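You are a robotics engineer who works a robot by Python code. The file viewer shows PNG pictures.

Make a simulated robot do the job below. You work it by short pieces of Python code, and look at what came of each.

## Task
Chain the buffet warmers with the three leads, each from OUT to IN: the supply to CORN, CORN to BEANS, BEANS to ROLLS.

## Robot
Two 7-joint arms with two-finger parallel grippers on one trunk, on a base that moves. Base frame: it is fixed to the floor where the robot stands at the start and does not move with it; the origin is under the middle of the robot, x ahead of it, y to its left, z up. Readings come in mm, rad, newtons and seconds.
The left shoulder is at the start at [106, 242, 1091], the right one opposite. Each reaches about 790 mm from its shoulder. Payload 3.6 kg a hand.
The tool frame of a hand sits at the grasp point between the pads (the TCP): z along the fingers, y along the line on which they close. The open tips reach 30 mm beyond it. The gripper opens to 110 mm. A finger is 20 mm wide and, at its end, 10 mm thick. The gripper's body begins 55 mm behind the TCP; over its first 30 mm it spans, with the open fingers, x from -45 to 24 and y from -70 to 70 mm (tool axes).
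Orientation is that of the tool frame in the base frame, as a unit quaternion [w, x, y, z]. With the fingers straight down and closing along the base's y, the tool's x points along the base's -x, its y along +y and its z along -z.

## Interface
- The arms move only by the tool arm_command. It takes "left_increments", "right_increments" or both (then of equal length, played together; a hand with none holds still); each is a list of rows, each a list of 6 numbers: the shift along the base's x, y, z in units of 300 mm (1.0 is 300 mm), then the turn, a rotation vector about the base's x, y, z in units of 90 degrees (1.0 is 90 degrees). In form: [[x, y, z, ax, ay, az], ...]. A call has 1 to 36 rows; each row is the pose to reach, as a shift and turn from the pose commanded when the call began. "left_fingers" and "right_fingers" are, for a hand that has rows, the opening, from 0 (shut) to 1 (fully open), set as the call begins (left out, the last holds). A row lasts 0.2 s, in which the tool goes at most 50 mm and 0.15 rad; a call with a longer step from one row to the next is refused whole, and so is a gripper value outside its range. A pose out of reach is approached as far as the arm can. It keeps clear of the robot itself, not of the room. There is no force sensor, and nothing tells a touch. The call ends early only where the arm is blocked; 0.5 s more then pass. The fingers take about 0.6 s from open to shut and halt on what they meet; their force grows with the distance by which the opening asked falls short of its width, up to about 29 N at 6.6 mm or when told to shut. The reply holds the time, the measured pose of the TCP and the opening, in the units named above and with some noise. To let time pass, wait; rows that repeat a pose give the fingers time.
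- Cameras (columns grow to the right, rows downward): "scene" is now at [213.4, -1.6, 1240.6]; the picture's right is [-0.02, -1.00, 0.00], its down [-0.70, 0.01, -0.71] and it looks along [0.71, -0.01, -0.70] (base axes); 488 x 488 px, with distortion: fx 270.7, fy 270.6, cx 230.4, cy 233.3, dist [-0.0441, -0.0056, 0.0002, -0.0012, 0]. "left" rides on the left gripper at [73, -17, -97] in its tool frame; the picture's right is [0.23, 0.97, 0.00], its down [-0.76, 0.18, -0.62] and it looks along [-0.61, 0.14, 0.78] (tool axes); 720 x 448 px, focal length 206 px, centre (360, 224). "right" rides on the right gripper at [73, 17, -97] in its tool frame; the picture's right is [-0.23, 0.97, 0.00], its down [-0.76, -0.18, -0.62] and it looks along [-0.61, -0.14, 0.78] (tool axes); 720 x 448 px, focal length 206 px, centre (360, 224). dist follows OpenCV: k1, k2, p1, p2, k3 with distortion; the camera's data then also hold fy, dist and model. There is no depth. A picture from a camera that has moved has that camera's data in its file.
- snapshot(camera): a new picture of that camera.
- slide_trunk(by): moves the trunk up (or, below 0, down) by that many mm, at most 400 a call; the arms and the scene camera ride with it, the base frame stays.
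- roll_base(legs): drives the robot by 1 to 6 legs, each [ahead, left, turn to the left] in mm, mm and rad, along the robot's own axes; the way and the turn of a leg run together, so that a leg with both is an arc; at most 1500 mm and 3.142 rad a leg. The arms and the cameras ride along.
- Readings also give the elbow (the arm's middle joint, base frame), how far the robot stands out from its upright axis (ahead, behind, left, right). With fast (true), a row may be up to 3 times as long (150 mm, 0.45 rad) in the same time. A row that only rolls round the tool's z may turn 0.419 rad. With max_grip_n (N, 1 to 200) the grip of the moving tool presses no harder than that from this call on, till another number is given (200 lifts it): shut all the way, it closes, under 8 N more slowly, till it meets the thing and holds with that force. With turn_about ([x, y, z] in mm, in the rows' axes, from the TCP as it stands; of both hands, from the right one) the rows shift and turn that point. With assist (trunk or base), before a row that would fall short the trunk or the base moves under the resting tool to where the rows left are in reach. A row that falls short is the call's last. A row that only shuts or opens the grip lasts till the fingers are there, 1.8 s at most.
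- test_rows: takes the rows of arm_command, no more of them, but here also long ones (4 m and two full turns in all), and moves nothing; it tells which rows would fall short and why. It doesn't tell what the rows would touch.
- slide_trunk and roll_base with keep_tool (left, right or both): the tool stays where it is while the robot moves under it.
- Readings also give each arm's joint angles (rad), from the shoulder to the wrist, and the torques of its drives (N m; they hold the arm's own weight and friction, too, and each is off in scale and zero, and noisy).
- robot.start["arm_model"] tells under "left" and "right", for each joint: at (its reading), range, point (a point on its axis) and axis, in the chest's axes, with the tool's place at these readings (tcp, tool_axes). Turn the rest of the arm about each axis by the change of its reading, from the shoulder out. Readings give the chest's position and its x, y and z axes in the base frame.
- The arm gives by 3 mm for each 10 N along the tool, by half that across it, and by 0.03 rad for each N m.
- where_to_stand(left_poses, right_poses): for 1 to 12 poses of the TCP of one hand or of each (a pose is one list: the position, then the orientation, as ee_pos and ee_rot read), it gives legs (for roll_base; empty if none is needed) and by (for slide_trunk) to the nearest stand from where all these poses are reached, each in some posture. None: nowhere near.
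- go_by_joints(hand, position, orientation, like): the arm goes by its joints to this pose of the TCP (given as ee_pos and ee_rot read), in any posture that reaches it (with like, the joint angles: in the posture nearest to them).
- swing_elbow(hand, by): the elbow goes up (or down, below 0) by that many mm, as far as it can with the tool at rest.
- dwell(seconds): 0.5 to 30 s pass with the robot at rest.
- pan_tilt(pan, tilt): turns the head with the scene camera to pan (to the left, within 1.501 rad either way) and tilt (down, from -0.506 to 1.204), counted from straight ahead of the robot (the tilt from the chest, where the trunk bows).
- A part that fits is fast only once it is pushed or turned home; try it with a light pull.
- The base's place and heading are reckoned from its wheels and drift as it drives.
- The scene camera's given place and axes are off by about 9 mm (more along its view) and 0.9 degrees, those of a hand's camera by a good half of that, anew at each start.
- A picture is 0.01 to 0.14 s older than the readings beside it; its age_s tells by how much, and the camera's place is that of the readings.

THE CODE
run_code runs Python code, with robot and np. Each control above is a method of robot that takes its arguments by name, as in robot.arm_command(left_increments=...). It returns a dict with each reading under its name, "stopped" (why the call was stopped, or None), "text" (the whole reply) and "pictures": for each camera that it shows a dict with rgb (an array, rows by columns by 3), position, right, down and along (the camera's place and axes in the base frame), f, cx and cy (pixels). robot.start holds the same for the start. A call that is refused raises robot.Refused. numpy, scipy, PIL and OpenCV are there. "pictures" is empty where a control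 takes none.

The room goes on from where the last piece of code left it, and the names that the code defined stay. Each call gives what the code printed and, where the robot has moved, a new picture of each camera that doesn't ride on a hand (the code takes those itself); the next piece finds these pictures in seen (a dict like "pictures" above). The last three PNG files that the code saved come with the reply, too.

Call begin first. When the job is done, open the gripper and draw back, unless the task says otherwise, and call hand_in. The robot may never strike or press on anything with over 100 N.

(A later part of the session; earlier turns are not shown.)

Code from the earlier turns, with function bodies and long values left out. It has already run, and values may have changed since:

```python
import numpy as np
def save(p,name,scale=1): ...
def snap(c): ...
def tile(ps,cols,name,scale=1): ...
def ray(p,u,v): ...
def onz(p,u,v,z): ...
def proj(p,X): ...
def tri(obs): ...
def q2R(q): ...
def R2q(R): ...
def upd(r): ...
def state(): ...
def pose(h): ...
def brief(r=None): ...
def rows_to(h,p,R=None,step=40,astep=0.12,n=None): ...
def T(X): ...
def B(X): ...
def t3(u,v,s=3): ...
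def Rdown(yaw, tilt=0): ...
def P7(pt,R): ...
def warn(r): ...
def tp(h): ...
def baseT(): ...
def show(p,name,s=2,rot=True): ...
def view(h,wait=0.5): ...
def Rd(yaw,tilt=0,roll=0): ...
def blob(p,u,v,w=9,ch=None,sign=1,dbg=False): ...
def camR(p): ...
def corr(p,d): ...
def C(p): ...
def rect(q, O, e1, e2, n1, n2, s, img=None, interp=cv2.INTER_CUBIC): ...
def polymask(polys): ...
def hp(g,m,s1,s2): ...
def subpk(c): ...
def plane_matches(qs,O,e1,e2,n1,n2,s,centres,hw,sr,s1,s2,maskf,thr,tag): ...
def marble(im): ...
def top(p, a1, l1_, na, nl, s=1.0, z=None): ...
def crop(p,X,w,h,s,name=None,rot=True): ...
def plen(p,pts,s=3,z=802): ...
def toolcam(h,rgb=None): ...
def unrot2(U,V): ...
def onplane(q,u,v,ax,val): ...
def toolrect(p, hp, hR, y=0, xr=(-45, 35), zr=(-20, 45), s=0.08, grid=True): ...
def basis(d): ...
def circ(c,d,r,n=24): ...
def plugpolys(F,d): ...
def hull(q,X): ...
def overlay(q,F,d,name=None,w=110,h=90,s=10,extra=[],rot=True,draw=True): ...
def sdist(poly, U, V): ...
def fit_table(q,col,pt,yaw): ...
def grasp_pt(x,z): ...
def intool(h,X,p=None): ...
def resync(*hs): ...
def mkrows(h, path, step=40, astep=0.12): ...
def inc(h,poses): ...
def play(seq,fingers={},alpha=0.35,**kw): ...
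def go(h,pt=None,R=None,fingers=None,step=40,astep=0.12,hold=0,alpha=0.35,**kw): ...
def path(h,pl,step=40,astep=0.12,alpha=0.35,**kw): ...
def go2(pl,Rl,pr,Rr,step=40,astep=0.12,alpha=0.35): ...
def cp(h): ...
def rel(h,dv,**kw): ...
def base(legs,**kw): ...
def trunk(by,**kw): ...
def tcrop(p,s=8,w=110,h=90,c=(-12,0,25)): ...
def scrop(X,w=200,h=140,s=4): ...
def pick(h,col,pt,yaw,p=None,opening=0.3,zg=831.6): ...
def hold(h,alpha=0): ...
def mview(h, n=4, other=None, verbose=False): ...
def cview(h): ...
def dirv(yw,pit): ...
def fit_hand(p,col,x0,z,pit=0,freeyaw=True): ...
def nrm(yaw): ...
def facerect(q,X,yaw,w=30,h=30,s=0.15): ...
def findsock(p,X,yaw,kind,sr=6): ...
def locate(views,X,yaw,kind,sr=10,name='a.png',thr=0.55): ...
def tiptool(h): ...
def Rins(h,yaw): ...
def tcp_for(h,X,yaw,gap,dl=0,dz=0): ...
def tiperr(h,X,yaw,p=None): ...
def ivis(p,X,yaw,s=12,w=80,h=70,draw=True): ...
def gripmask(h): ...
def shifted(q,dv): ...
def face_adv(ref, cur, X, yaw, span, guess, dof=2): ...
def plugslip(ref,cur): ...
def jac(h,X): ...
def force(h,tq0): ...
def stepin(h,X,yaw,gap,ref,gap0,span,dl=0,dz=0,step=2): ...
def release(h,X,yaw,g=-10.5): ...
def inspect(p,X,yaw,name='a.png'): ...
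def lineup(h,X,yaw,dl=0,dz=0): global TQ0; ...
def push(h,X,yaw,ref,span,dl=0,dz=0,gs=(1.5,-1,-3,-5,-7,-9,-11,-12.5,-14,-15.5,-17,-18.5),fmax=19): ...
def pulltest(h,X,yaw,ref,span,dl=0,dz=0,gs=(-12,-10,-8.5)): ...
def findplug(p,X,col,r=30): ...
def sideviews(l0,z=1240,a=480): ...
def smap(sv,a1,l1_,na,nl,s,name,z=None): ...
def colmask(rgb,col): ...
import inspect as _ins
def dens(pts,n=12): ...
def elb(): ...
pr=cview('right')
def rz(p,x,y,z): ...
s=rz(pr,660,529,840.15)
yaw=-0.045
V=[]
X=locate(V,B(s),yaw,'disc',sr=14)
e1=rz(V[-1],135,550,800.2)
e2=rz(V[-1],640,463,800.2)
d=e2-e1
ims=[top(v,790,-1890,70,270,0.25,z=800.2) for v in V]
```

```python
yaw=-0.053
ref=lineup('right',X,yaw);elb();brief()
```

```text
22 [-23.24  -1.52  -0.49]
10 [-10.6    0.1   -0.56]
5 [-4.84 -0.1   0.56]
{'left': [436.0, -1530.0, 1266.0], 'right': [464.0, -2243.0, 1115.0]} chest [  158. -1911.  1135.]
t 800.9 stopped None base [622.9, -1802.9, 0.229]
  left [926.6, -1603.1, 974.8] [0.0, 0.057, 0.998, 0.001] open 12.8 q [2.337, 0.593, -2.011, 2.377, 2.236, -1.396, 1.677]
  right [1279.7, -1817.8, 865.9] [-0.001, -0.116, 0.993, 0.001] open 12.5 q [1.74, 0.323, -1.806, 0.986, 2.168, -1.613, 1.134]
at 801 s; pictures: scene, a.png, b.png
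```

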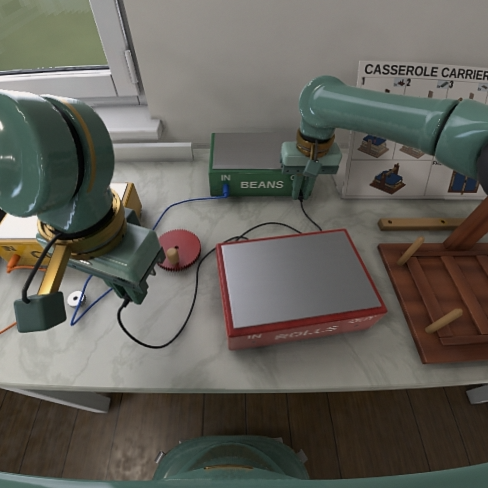

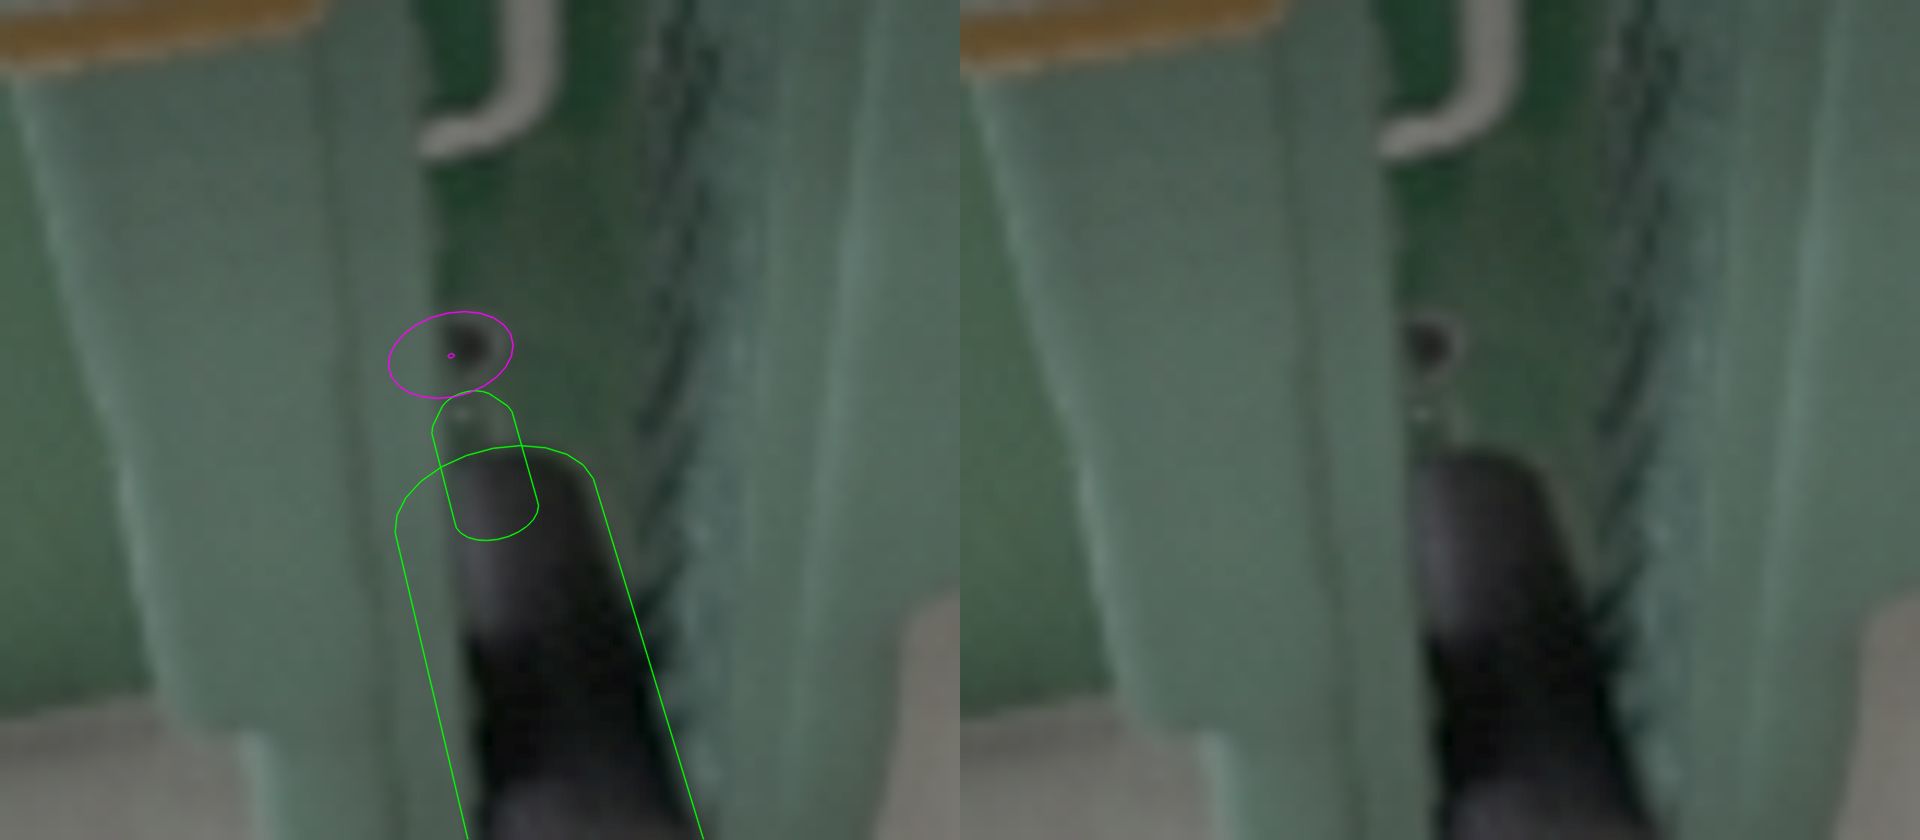

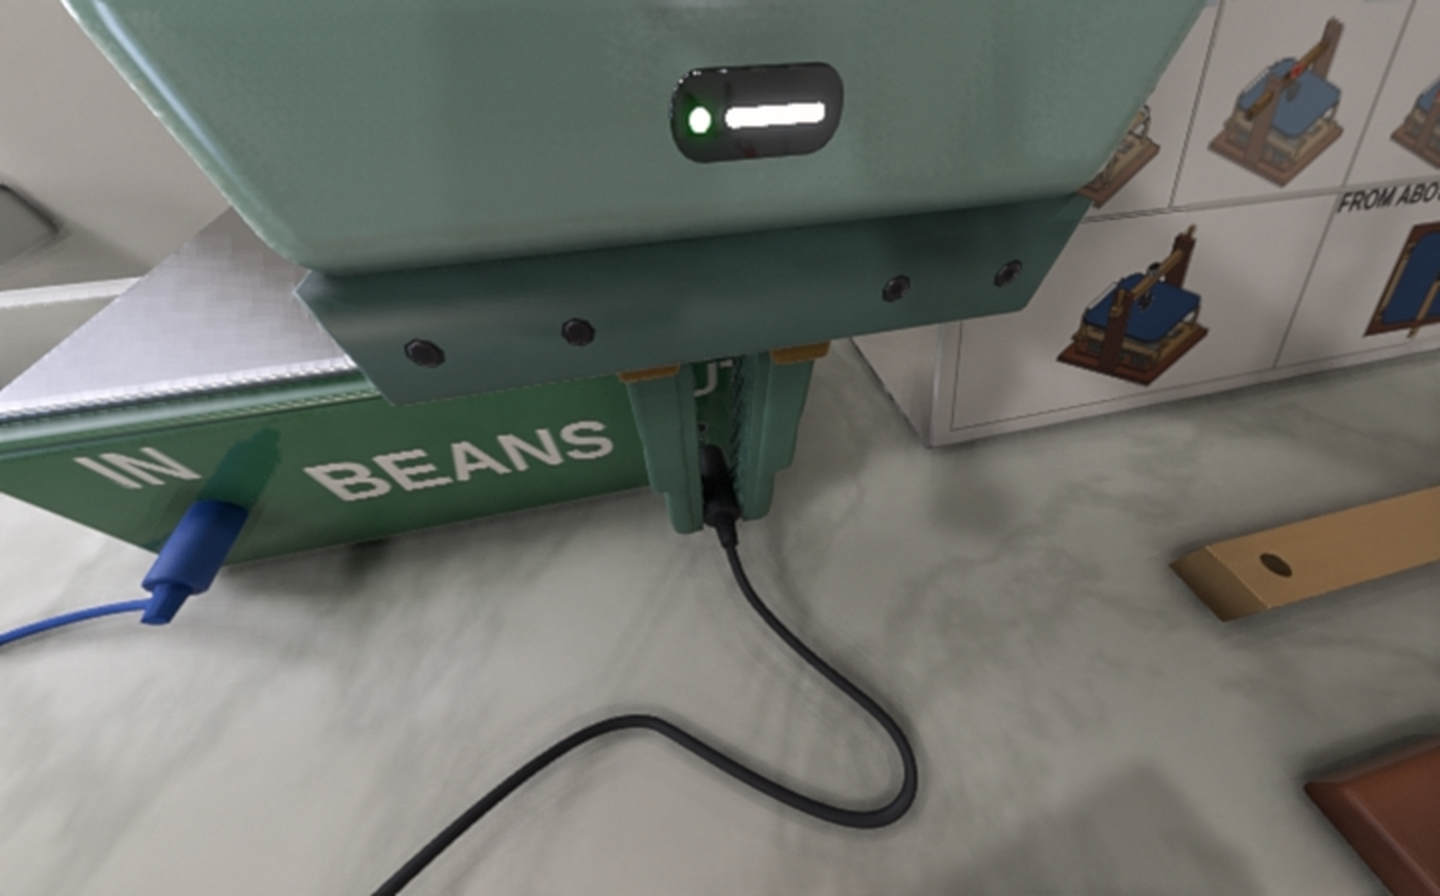

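```python
p=push('right',X,yaw,ref,(150,-35),dl=-0.3,dz=0.2)
```

```text
cmd 1.5 read [-1.8 -1.  -1.3] face gap 2.9 lat -0.8 slip [-0.0, -0.0, 1.0] F [-0.  -0.1 -0. ] open 12.5
cmd -1 read [ 1.1 -0.6  0.3] face gap -0.1 lat -0.0 slip [-0.0, -0.0, 1.0] F [ 0.5 -0.4 -1.5] open 12.5
cmd -3 read [ 2.2 -0.2  0.3] face gap -1.6 lat -0.1 slip [-0.0, -0.0, 1.0] F [ 3.2  0.1 -2.6] open 12.5
cmd -5 read [ 3.4 -0.  -0.1] face gap -2.6 lat -0.1 slip [-0.0, -0.1, 1.0] F [ 5.5  0.7 -3. ] open 12.5
cmd -7 read [3.8 0.  0.2] face gap -3.6 lat -0.1 slip [-0.1, -0.1, 1.0] F [ 7.8  0.1 -4. ] open 12.5
cmd -9 read [ 5.1 -0.8  0.3] face gap -4.6 lat -0.1 slip [-0.0, -0.1, 1.0] F [12.4  1.4 -5.4] open 12.5
cmd -11 read [ 7.4 -0.3  0. ] face gap -6.7 lat -0.1 slip [-0.0, -0.1, 1.0] F [11.3  1.2 -5.5] open 12.5
cmd -12.5 read [ 9.  -1.   0.3] face gap -8.0 lat -0.1 slip [-0.0, -0.1, 0.99] F [11.4  1.1 -5.2] open 12.5
cmd -14 read [10.5 -0.1  0.3] face gap -9.4 lat -0.1 slip [-0.0, -0.2, 0.99] F [14.9  0.8 -6.5] open 12.5
cmd -15.5 read [9.7 0.4 1. ] face gap -9.3 lat -0.1 slip [-0.0, -0.1, 0.99] F [21.2  2.  -7.8] open 12.5
force limit
at 811 s; pictures: scene, a.png
```

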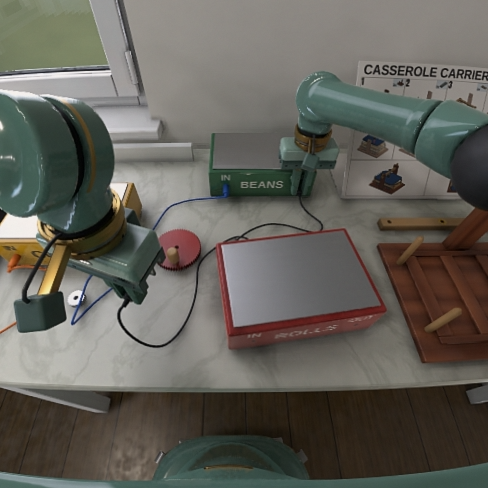

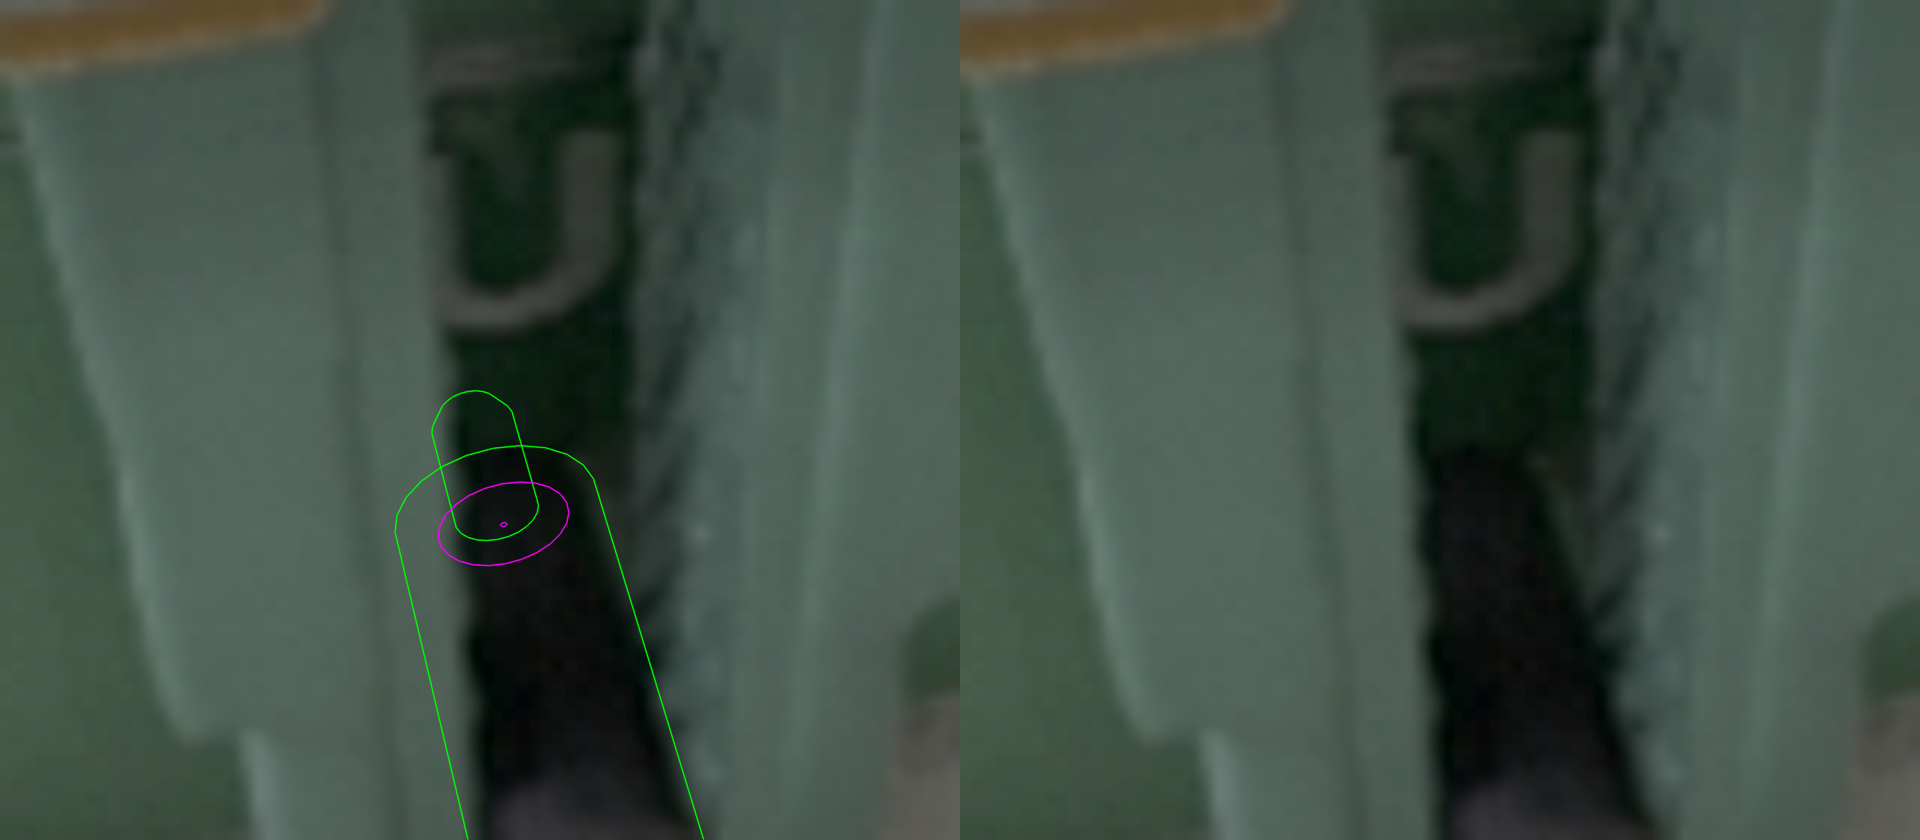

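```python
p=pulltest('right',X,yaw,ref,(150,-35),dl=-0.3,dz=0.2,gs=(-12,-10,-8.5,-7.5))
```

```text
cmd -12 read [10.3 -0.2  1.4] face gap -9.4 lat -0.1 slip [-0.1, -0.2, 0.99] F [ 4.8  0.  -3.6] open 12.5
cmd -10 read [9.4 0.1 0.3] face gap -9.5 lat -0.1 slip [-0.1, -0.2, 0.99] F [-1.9 -0.5 -1.5] open 12.5
cmd -8.5 read [10.1  0.1  0.6] face gap -9.4 lat -0.1 slip [-0.1, -0.2, 0.99] F [-5.7 -0.6 -0.4] open 12.5
at 814 s; pictures: scene
```

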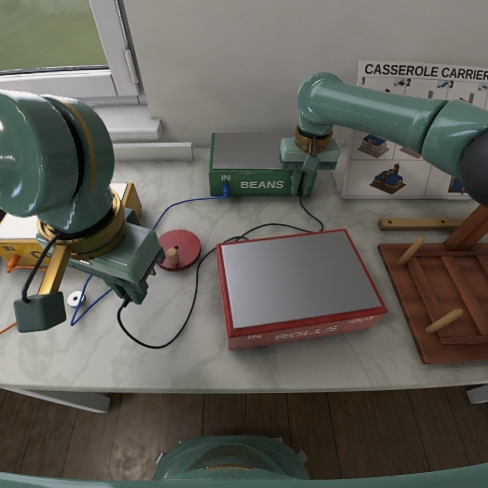

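```python
release('right',X,yaw)
XB=X.copy();yawB=yaw
go('right',T(X)+[-45,15,100],Rd(1.2),fingers=1.0);elb()
go('right',T(X)+[-35,12,92],Rd(1.4));elb()
pv=cview('right');inspect(pv,X,yaw);show(pv,'b.png');brief()
```

```text
{'left': [436.0, -1532.0, 1266.0], 'right': [458.0, -2252.0, 1133.0]} chest [  157. -1910.  1136.]
{'left': [439.0, -1531.0, 1270.0], 'right': [461.0, -2244.0, 1124.0]} chest [  157. -1910.  1136.]
t 822.3 stopped None base [622.9, -1802.9, 0.229]
  left [925.6, -1602.8, 975.4] [0.0, 0.057, 0.998, 0.001] open 12.8 q [2.335, 0.593, -2.011, 2.375, 2.234, -1.396, 1.677]
  right [1274.0, -1809.3, 931.7] [-0.001, 0.747, -0.665, 0.001] open 110.1 q [1.742, 0.344, -1.548, 1.047, 2.154, -1.908, -0.138]
at 822 s; pictures: scene, a.png, b.png
```

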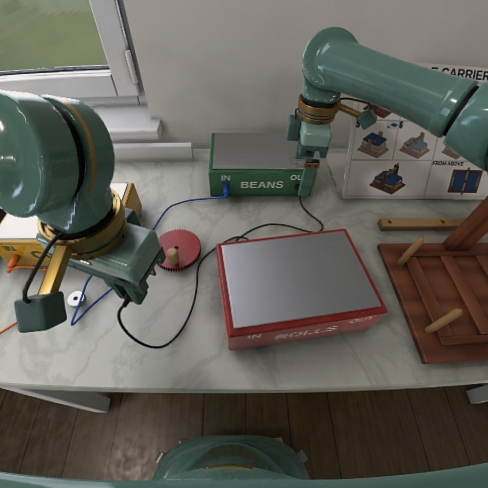

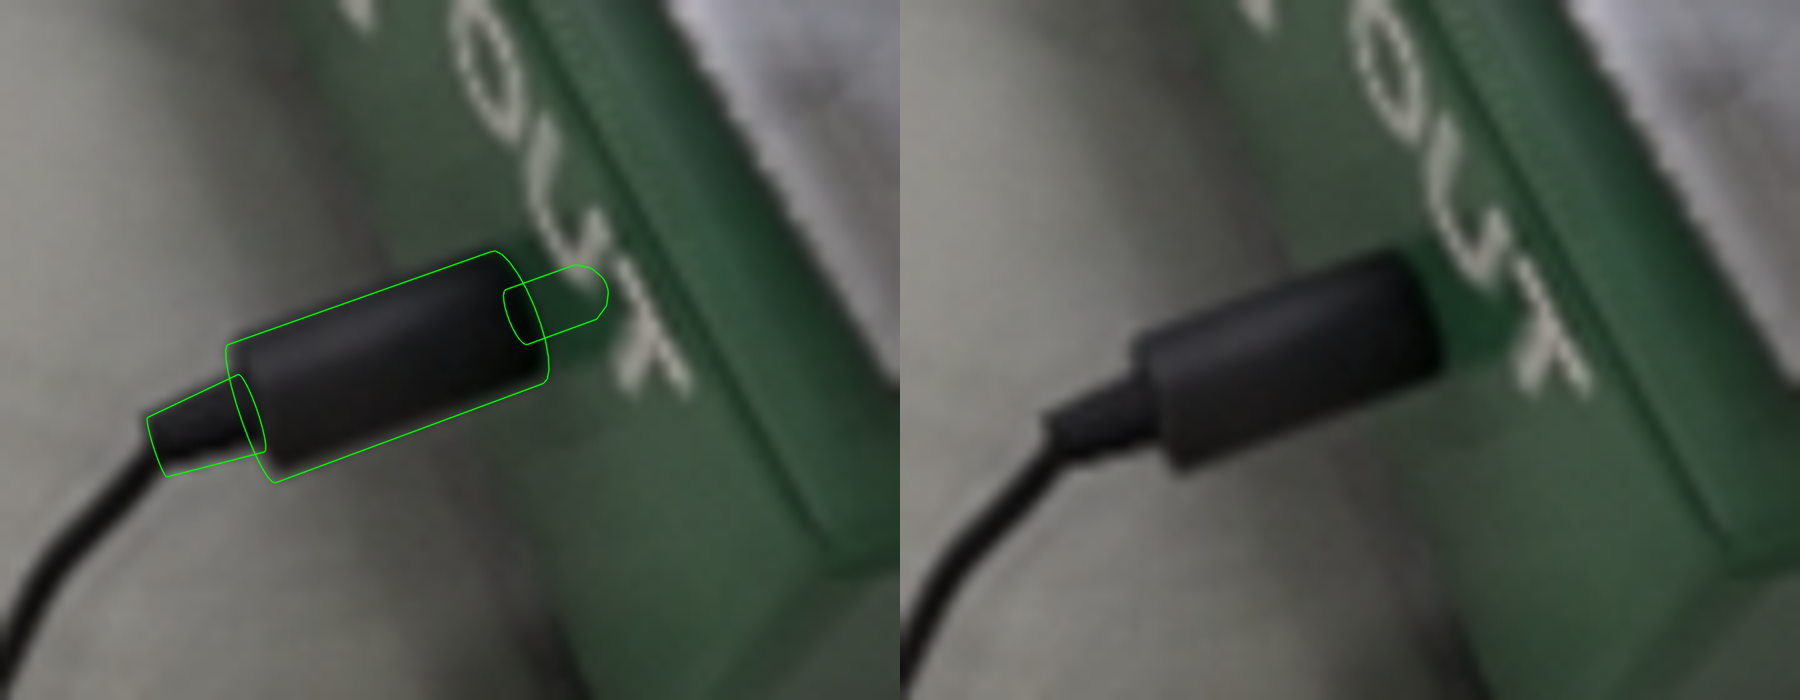

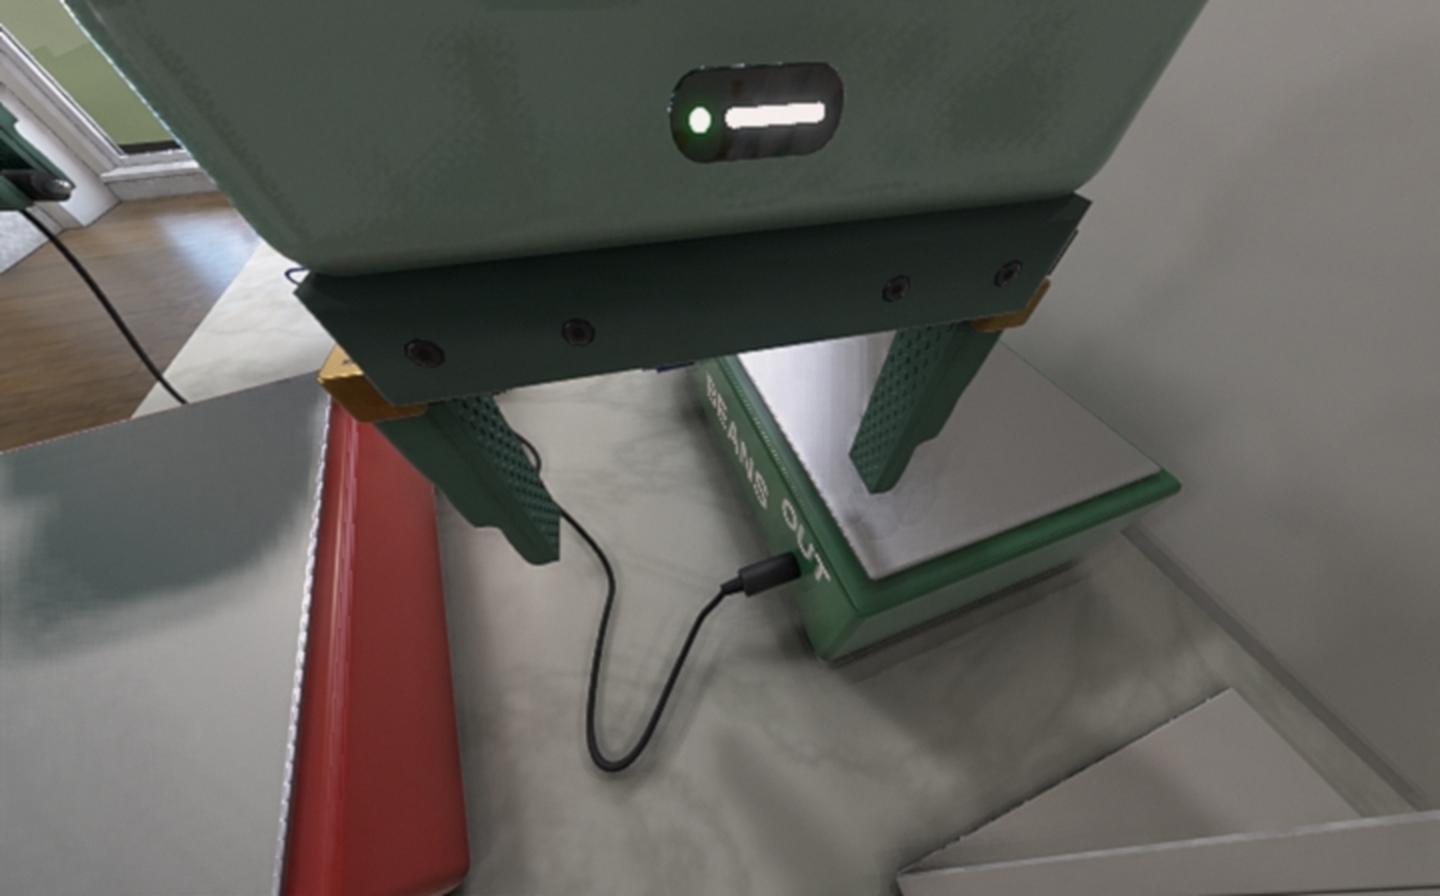

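```python
path('right',[(T(XB)+[-60,5,180],Rd(1.2)),([640,-2130,1130],Rd(0.0))],step=25);elb()
base([[-150,0,0]],keep_tool='left');elb();brief()
print(tp('left'),tp('right'))
ps=snap('scene');save(ps,'a.png',2)
pl=cview('left');show(pl,'b.png')
```

```text
{'left': [436.0, -1527.0, 1269.0], 'right': [399.0, -2289.0, 1283.0]} chest [  157. -1910.  1136.]
base (array([  -64.45, -1900.6 ]), -0.055999999999999966)
{'left': [313.0, -1548.0, 1238.0], 'right': [250.0, -2281.0, 1281.0]} chest [    7. -1903.  1135.]
t 829.6 stopped None base [476.2, -1841.1, 0.231]
  left [926.4, -1604.8, 974.0] [0.0, 0.058, 0.998, 0.001] open 12.8 q [2.183, 0.51, -1.995, 1.801, 2.332, -1.541, 1.278]
  right [1069.1, -1898.2, 1130.7] [0.001, -0.141, 0.99, 0.001] open 110.1 q [2.368, 0.494, -1.946, 1.307, 2.758, -2.018, 1.351]
[  434.23 -1801.4    974.  ] [  488.04 -2123.2   1130.7 ]
at 830 s; pictures: scene, a.png, b.png
```

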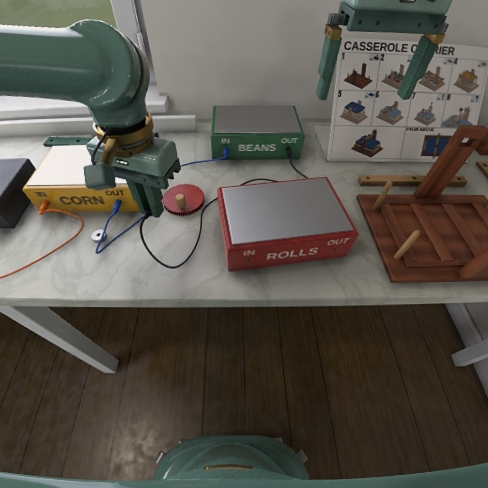

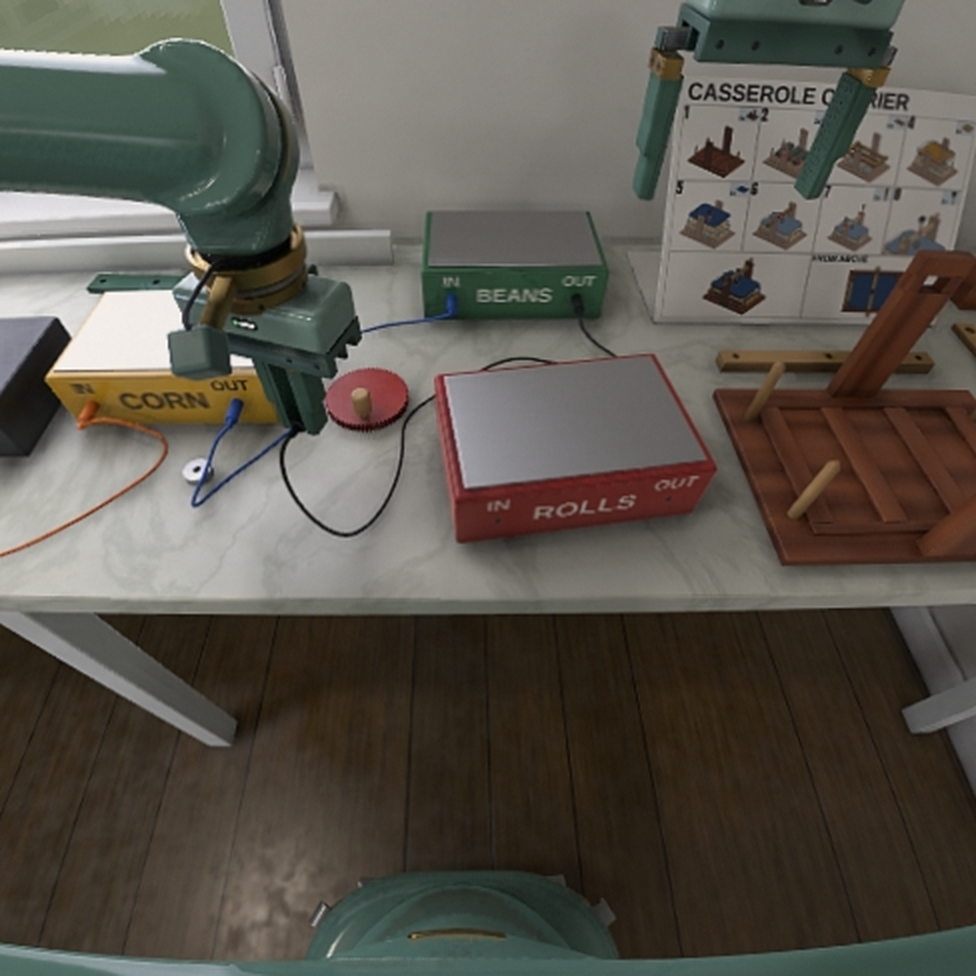

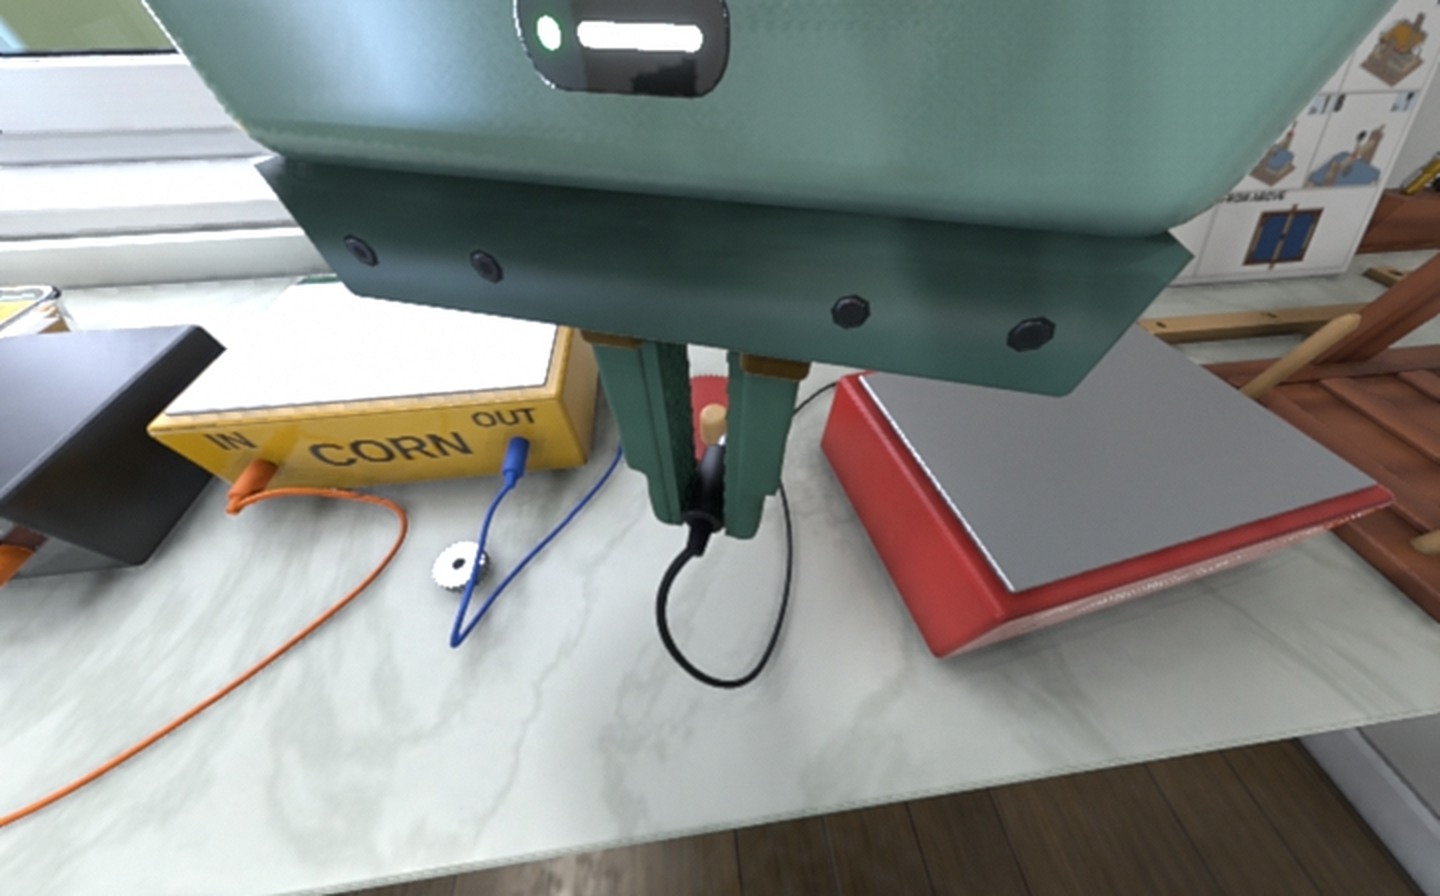

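```python
s0=T(onz(ps,498/2-0.25,521/2-0.25,840.15));s1=T(onz(ps,670/2-0.25,499/2-0.25,840.15));print(s0,s1)
yaw=0.085
s=np.array([395,-1963,840.15])
path('left',[([385,-1835,950],Rd(-0.3)),([335,-1885,930],Rd(-0.05)),(s+[-68,50,72],Rd(yaw))],step=10)
V=[cview('left')];show(V[0],'a.png');elb();brief()
```

```text
[  395.81 -1958.67   840.15] [  411.14 -2129.44   840.15]
{'left': [330.0, -1661.0, 1246.0], 'right': [250.0, -2281.0, 1281.0]} chest [    7. -1903.  1135.]
t 834.9 stopped None base [476.3, -1841.1, 0.231]
  left [853.8, -1742.2, 911.7] [0.003, -0.184, 0.983, -0.002] open 12.8 q [2.194, 0.138, -2.079, 1.974, 2.154, -1.196, 2.126]
  right [1069.1, -1898.2, 1130.6] [0.001, -0.141, 0.99, 0.001] open 110.1 q [2.368, 0.494, -1.946, 1.307, 2.758, -2.018, 1.351]
at 835 s; pictures: scene, a.png
```

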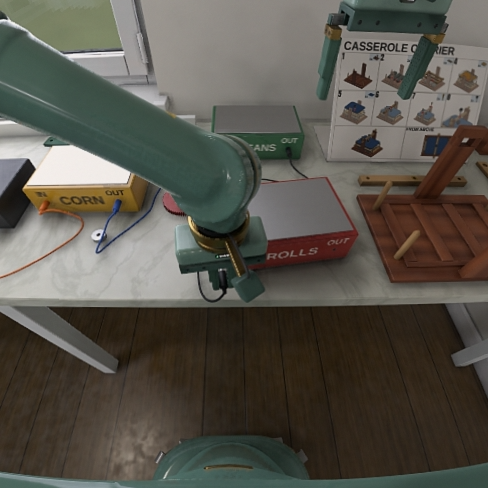

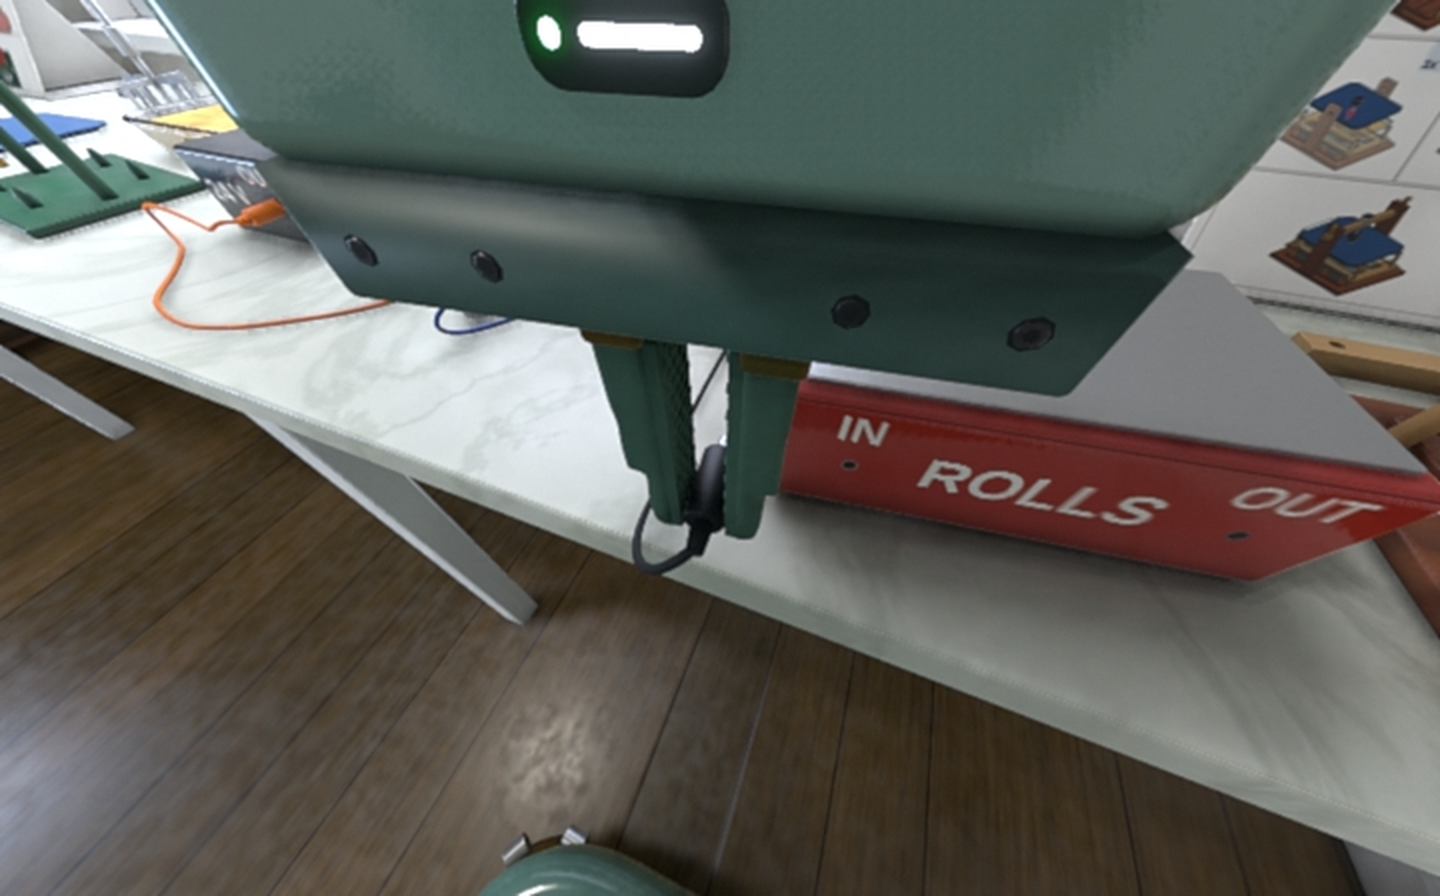

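```python
s=rz(V[0],850,465,840.15);so=rz(V[0],1238,535,840.15);d=so-s;print(s,so,np.linalg.norm(d),np.arctan2(d[0],-d[1]))
yaw=float(np.arctan2(d[0],-d[1]))
for dv in ([-60,42,40],[-52,30,24]):
    go('left',s+dv,Rd(yaw),step=10);V.append(cview('left'))
X=locate(V,B(s),yaw,'disc',sr=10)
for v in V:
    uv,c,Y,im=findsock(v,B(so),yaw,'disc',10);Xo=onz(C(v),*uv,840.15)
    uv,c2,Y,im=findsock(v,X,yaw,'disc',5);Xi=onz(C(v),*uv,840.15)
    d=T(Xo-Xi);print(round(c,2),T(Xo),np.linalg.norm(d).round(1),np.arctan2(d[0],-d[1]).round(4))
show(V[-1],'b.png')
```

```text
[  394.75 -1963.77   840.15] [  408.57 -2133.43   840.15] 170.21412676236943 0.08127906513502872
scores [0.98, 0.99, 0.99] free [  396.85 -1963.72   837.78] with z prior [  394.66 -1963.48   840.13]
[[394.9, -1963.2], [394.5, -1963.6], [394.5, -1963.6]]
0.97 [  408.16 -2132.9    840.15] 170.2 0.0789
0.96 [  407.97 -2133.04   840.15] 170.0 0.0793
0.97 [  407.98 -2133.6    840.15] 170.5 0.0791
at 838 s; pictures: scene, a.png, b.png
```

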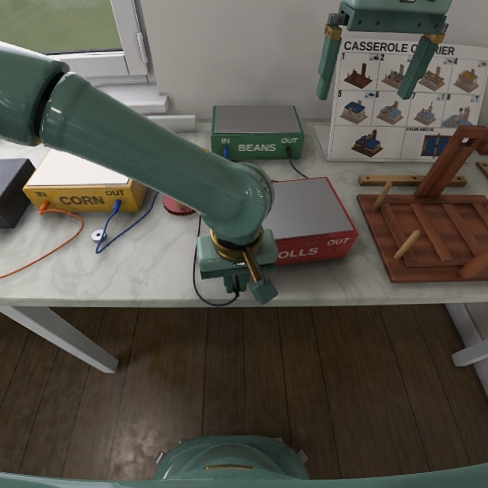

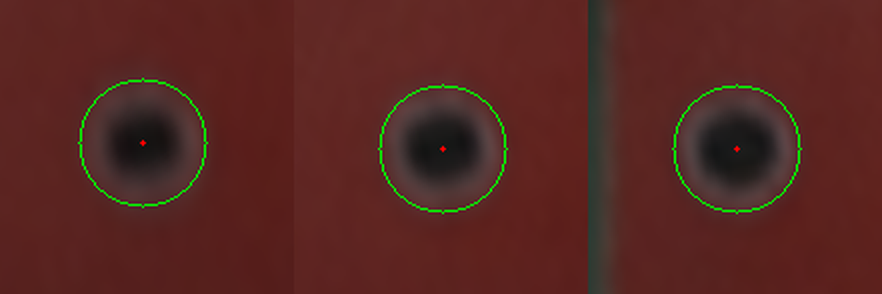

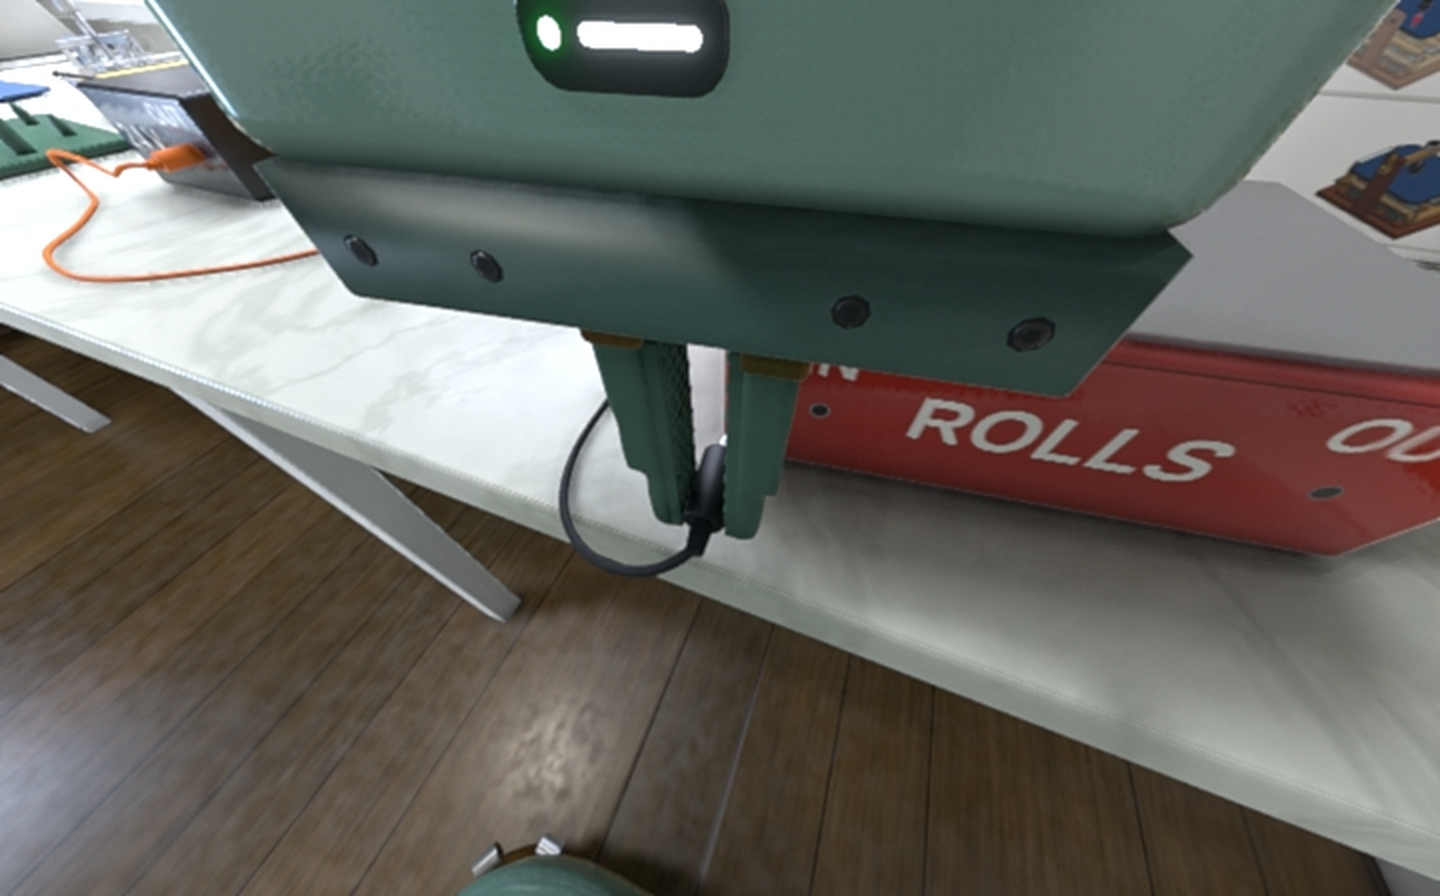

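```python
yaw=0.079
ref=lineup('left',X,yaw);elb();brief()
```

```text
22 [-22.29   0.27  -0.37]
10 [-9.42 -0.31  0.55]
5 [-4.65 -0.08 -0.15]
{'left': [341.0, -1715.0, 1194.0], 'right': [250.0, -2281.0, 1281.0]} chest [    7. -1901.  1133.]
t 842.2 stopped None base [476.3, -1841.1, 0.231]
  left [903.6, -1782.5, 863.2] [-0.001, -0.18, 0.984, -0.001] open 12.8 q [2.018, -0.03, -2.094, 1.653, 2.147, -1.218, 2.018]
  right [1069.4, -1897.2, 1129.2] [0.001, -0.141, 0.99, 0.001] open 110.1 q [2.368, 0.494, -1.946, 1.307, 2.758, -2.018, 1.351]
at 842 s; pictures: scene, a.png, b.png
```

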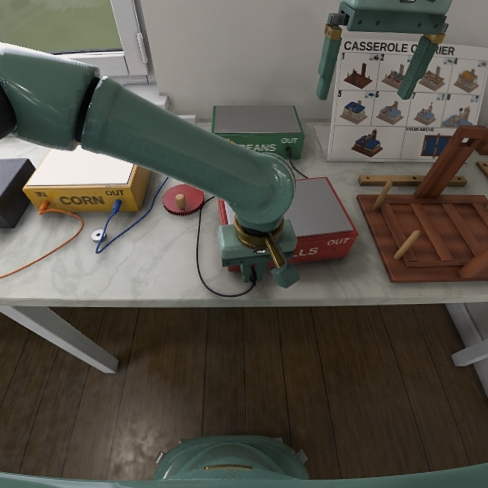

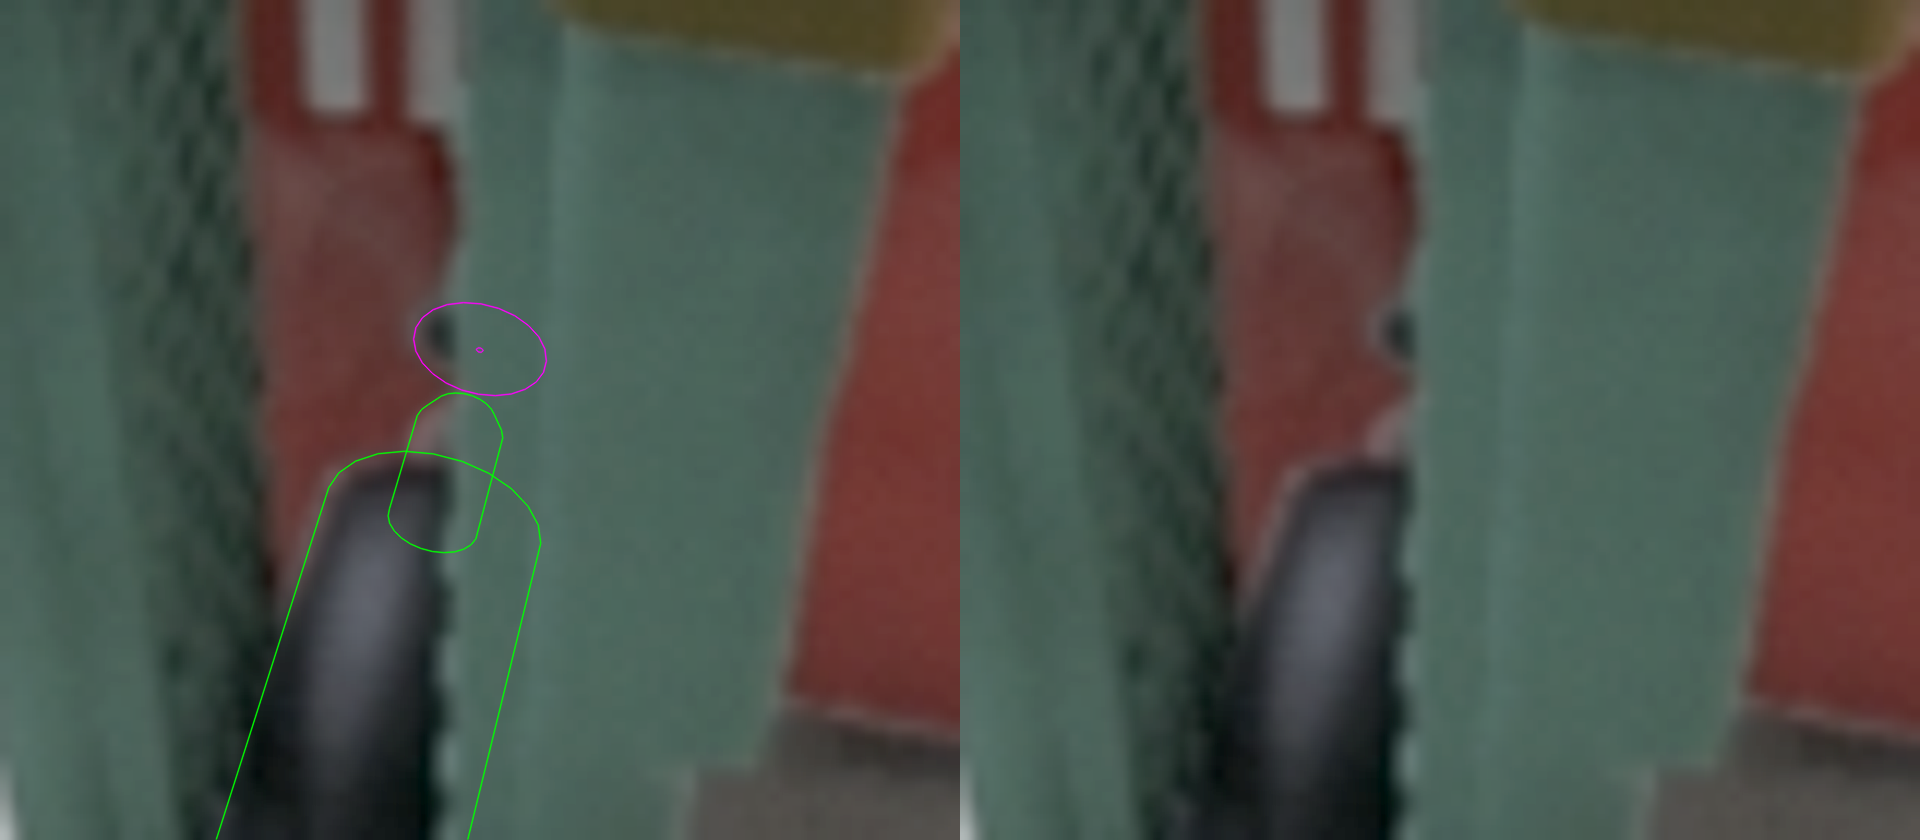

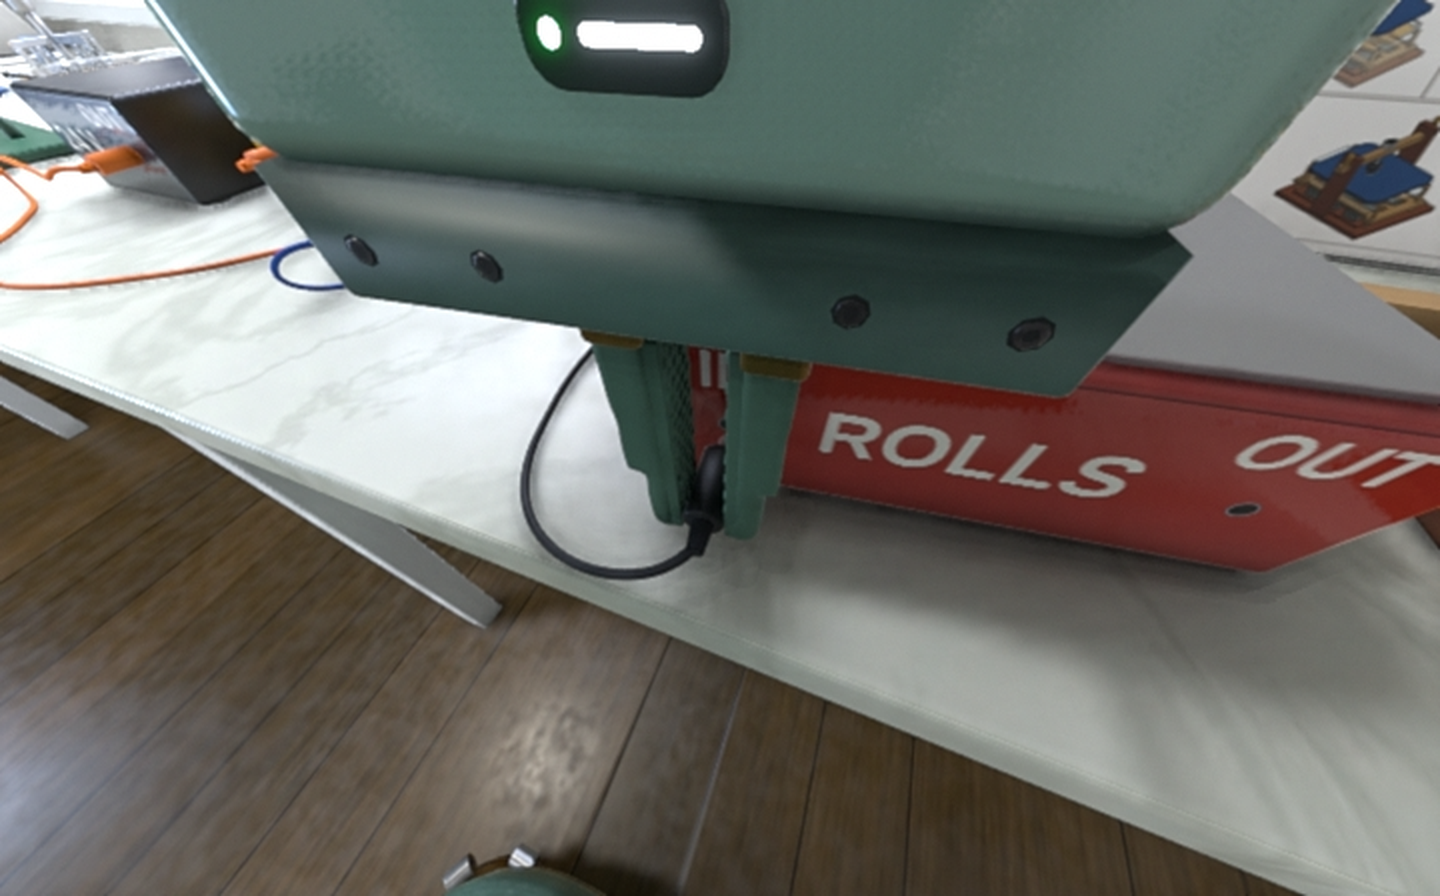

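```python
p=push('left',X,yaw,ref,(35,-200),dl=0.7,dz=0.3,fmax=17)
```

```text
cmd 1.5 read [-1.6  0.9 -0.4] face gap 1.1 lat 0.6 slip [0.0, -0.0, 0.99] F [-0.3 -0.   0.2] open 12.8
cmd -1 read [ 1.3  0.9 -0.7] face gap -1.3 lat 0.5 slip [-0.1, -0.3, 0.98] F [ 1.2  1.2 -1.1] open 12.8
cmd -3 read [ 2.4 -0.3 -1.2] face gap -2.5 lat 0.5 slip [-0.1, -0.2, 0.99] F [ 3.   1.6 -1.7] open 12.8
cmd -5 read [ 2.9  1.3 -0.2] face gap -3.3 lat 0.5 slip [-0.1, -0.3, 0.98] F [ 5.3  1.5 -1.7] open 12.8
cmd -7 read [ 4.   0.6 -0.3] face gap -4.4 lat 0.5 slip [-0.1, -0.2, 0.99] F [ 6.9  0.9 -2. ] open 12.8
cmd -9 read [ 4.6  0.5 -0.1] face gap -5.3 lat 0.5 slip [-0.1, -0.3, 0.98] F [ 9.9 -0.  -2.8] open 12.8
cmd -11 read [ 6.3  0.5 -0.5] face gap -6.3 lat 0.6 slip [-0.1, -0.3, 0.99] F [12.7 -0.9 -2.6] open 12.8
cmd -12.5 read [ 8.7  0.5 -0.7] face gap -9.1 lat 0.5 slip [-0.1, -0.2, 0.98] F [ 9.   0.1 -2. ] open 12.8
cmd -14 read [10.2  0.8  0.3] face gap -10.1 lat 0.5 slip [-0.0, -0.2, 0.98] F [ 9.7  0.1 -2.3] open 12.8
cmd -15.5 read [ 9.8  1.  -0.7] face gap -10.1 lat 0.5 slip [-0.1, -0.3, 0.98] F [12.2 -0.7 -2.4] open 12.8
at stop
at 853 s; pictures: scene, a.png
```

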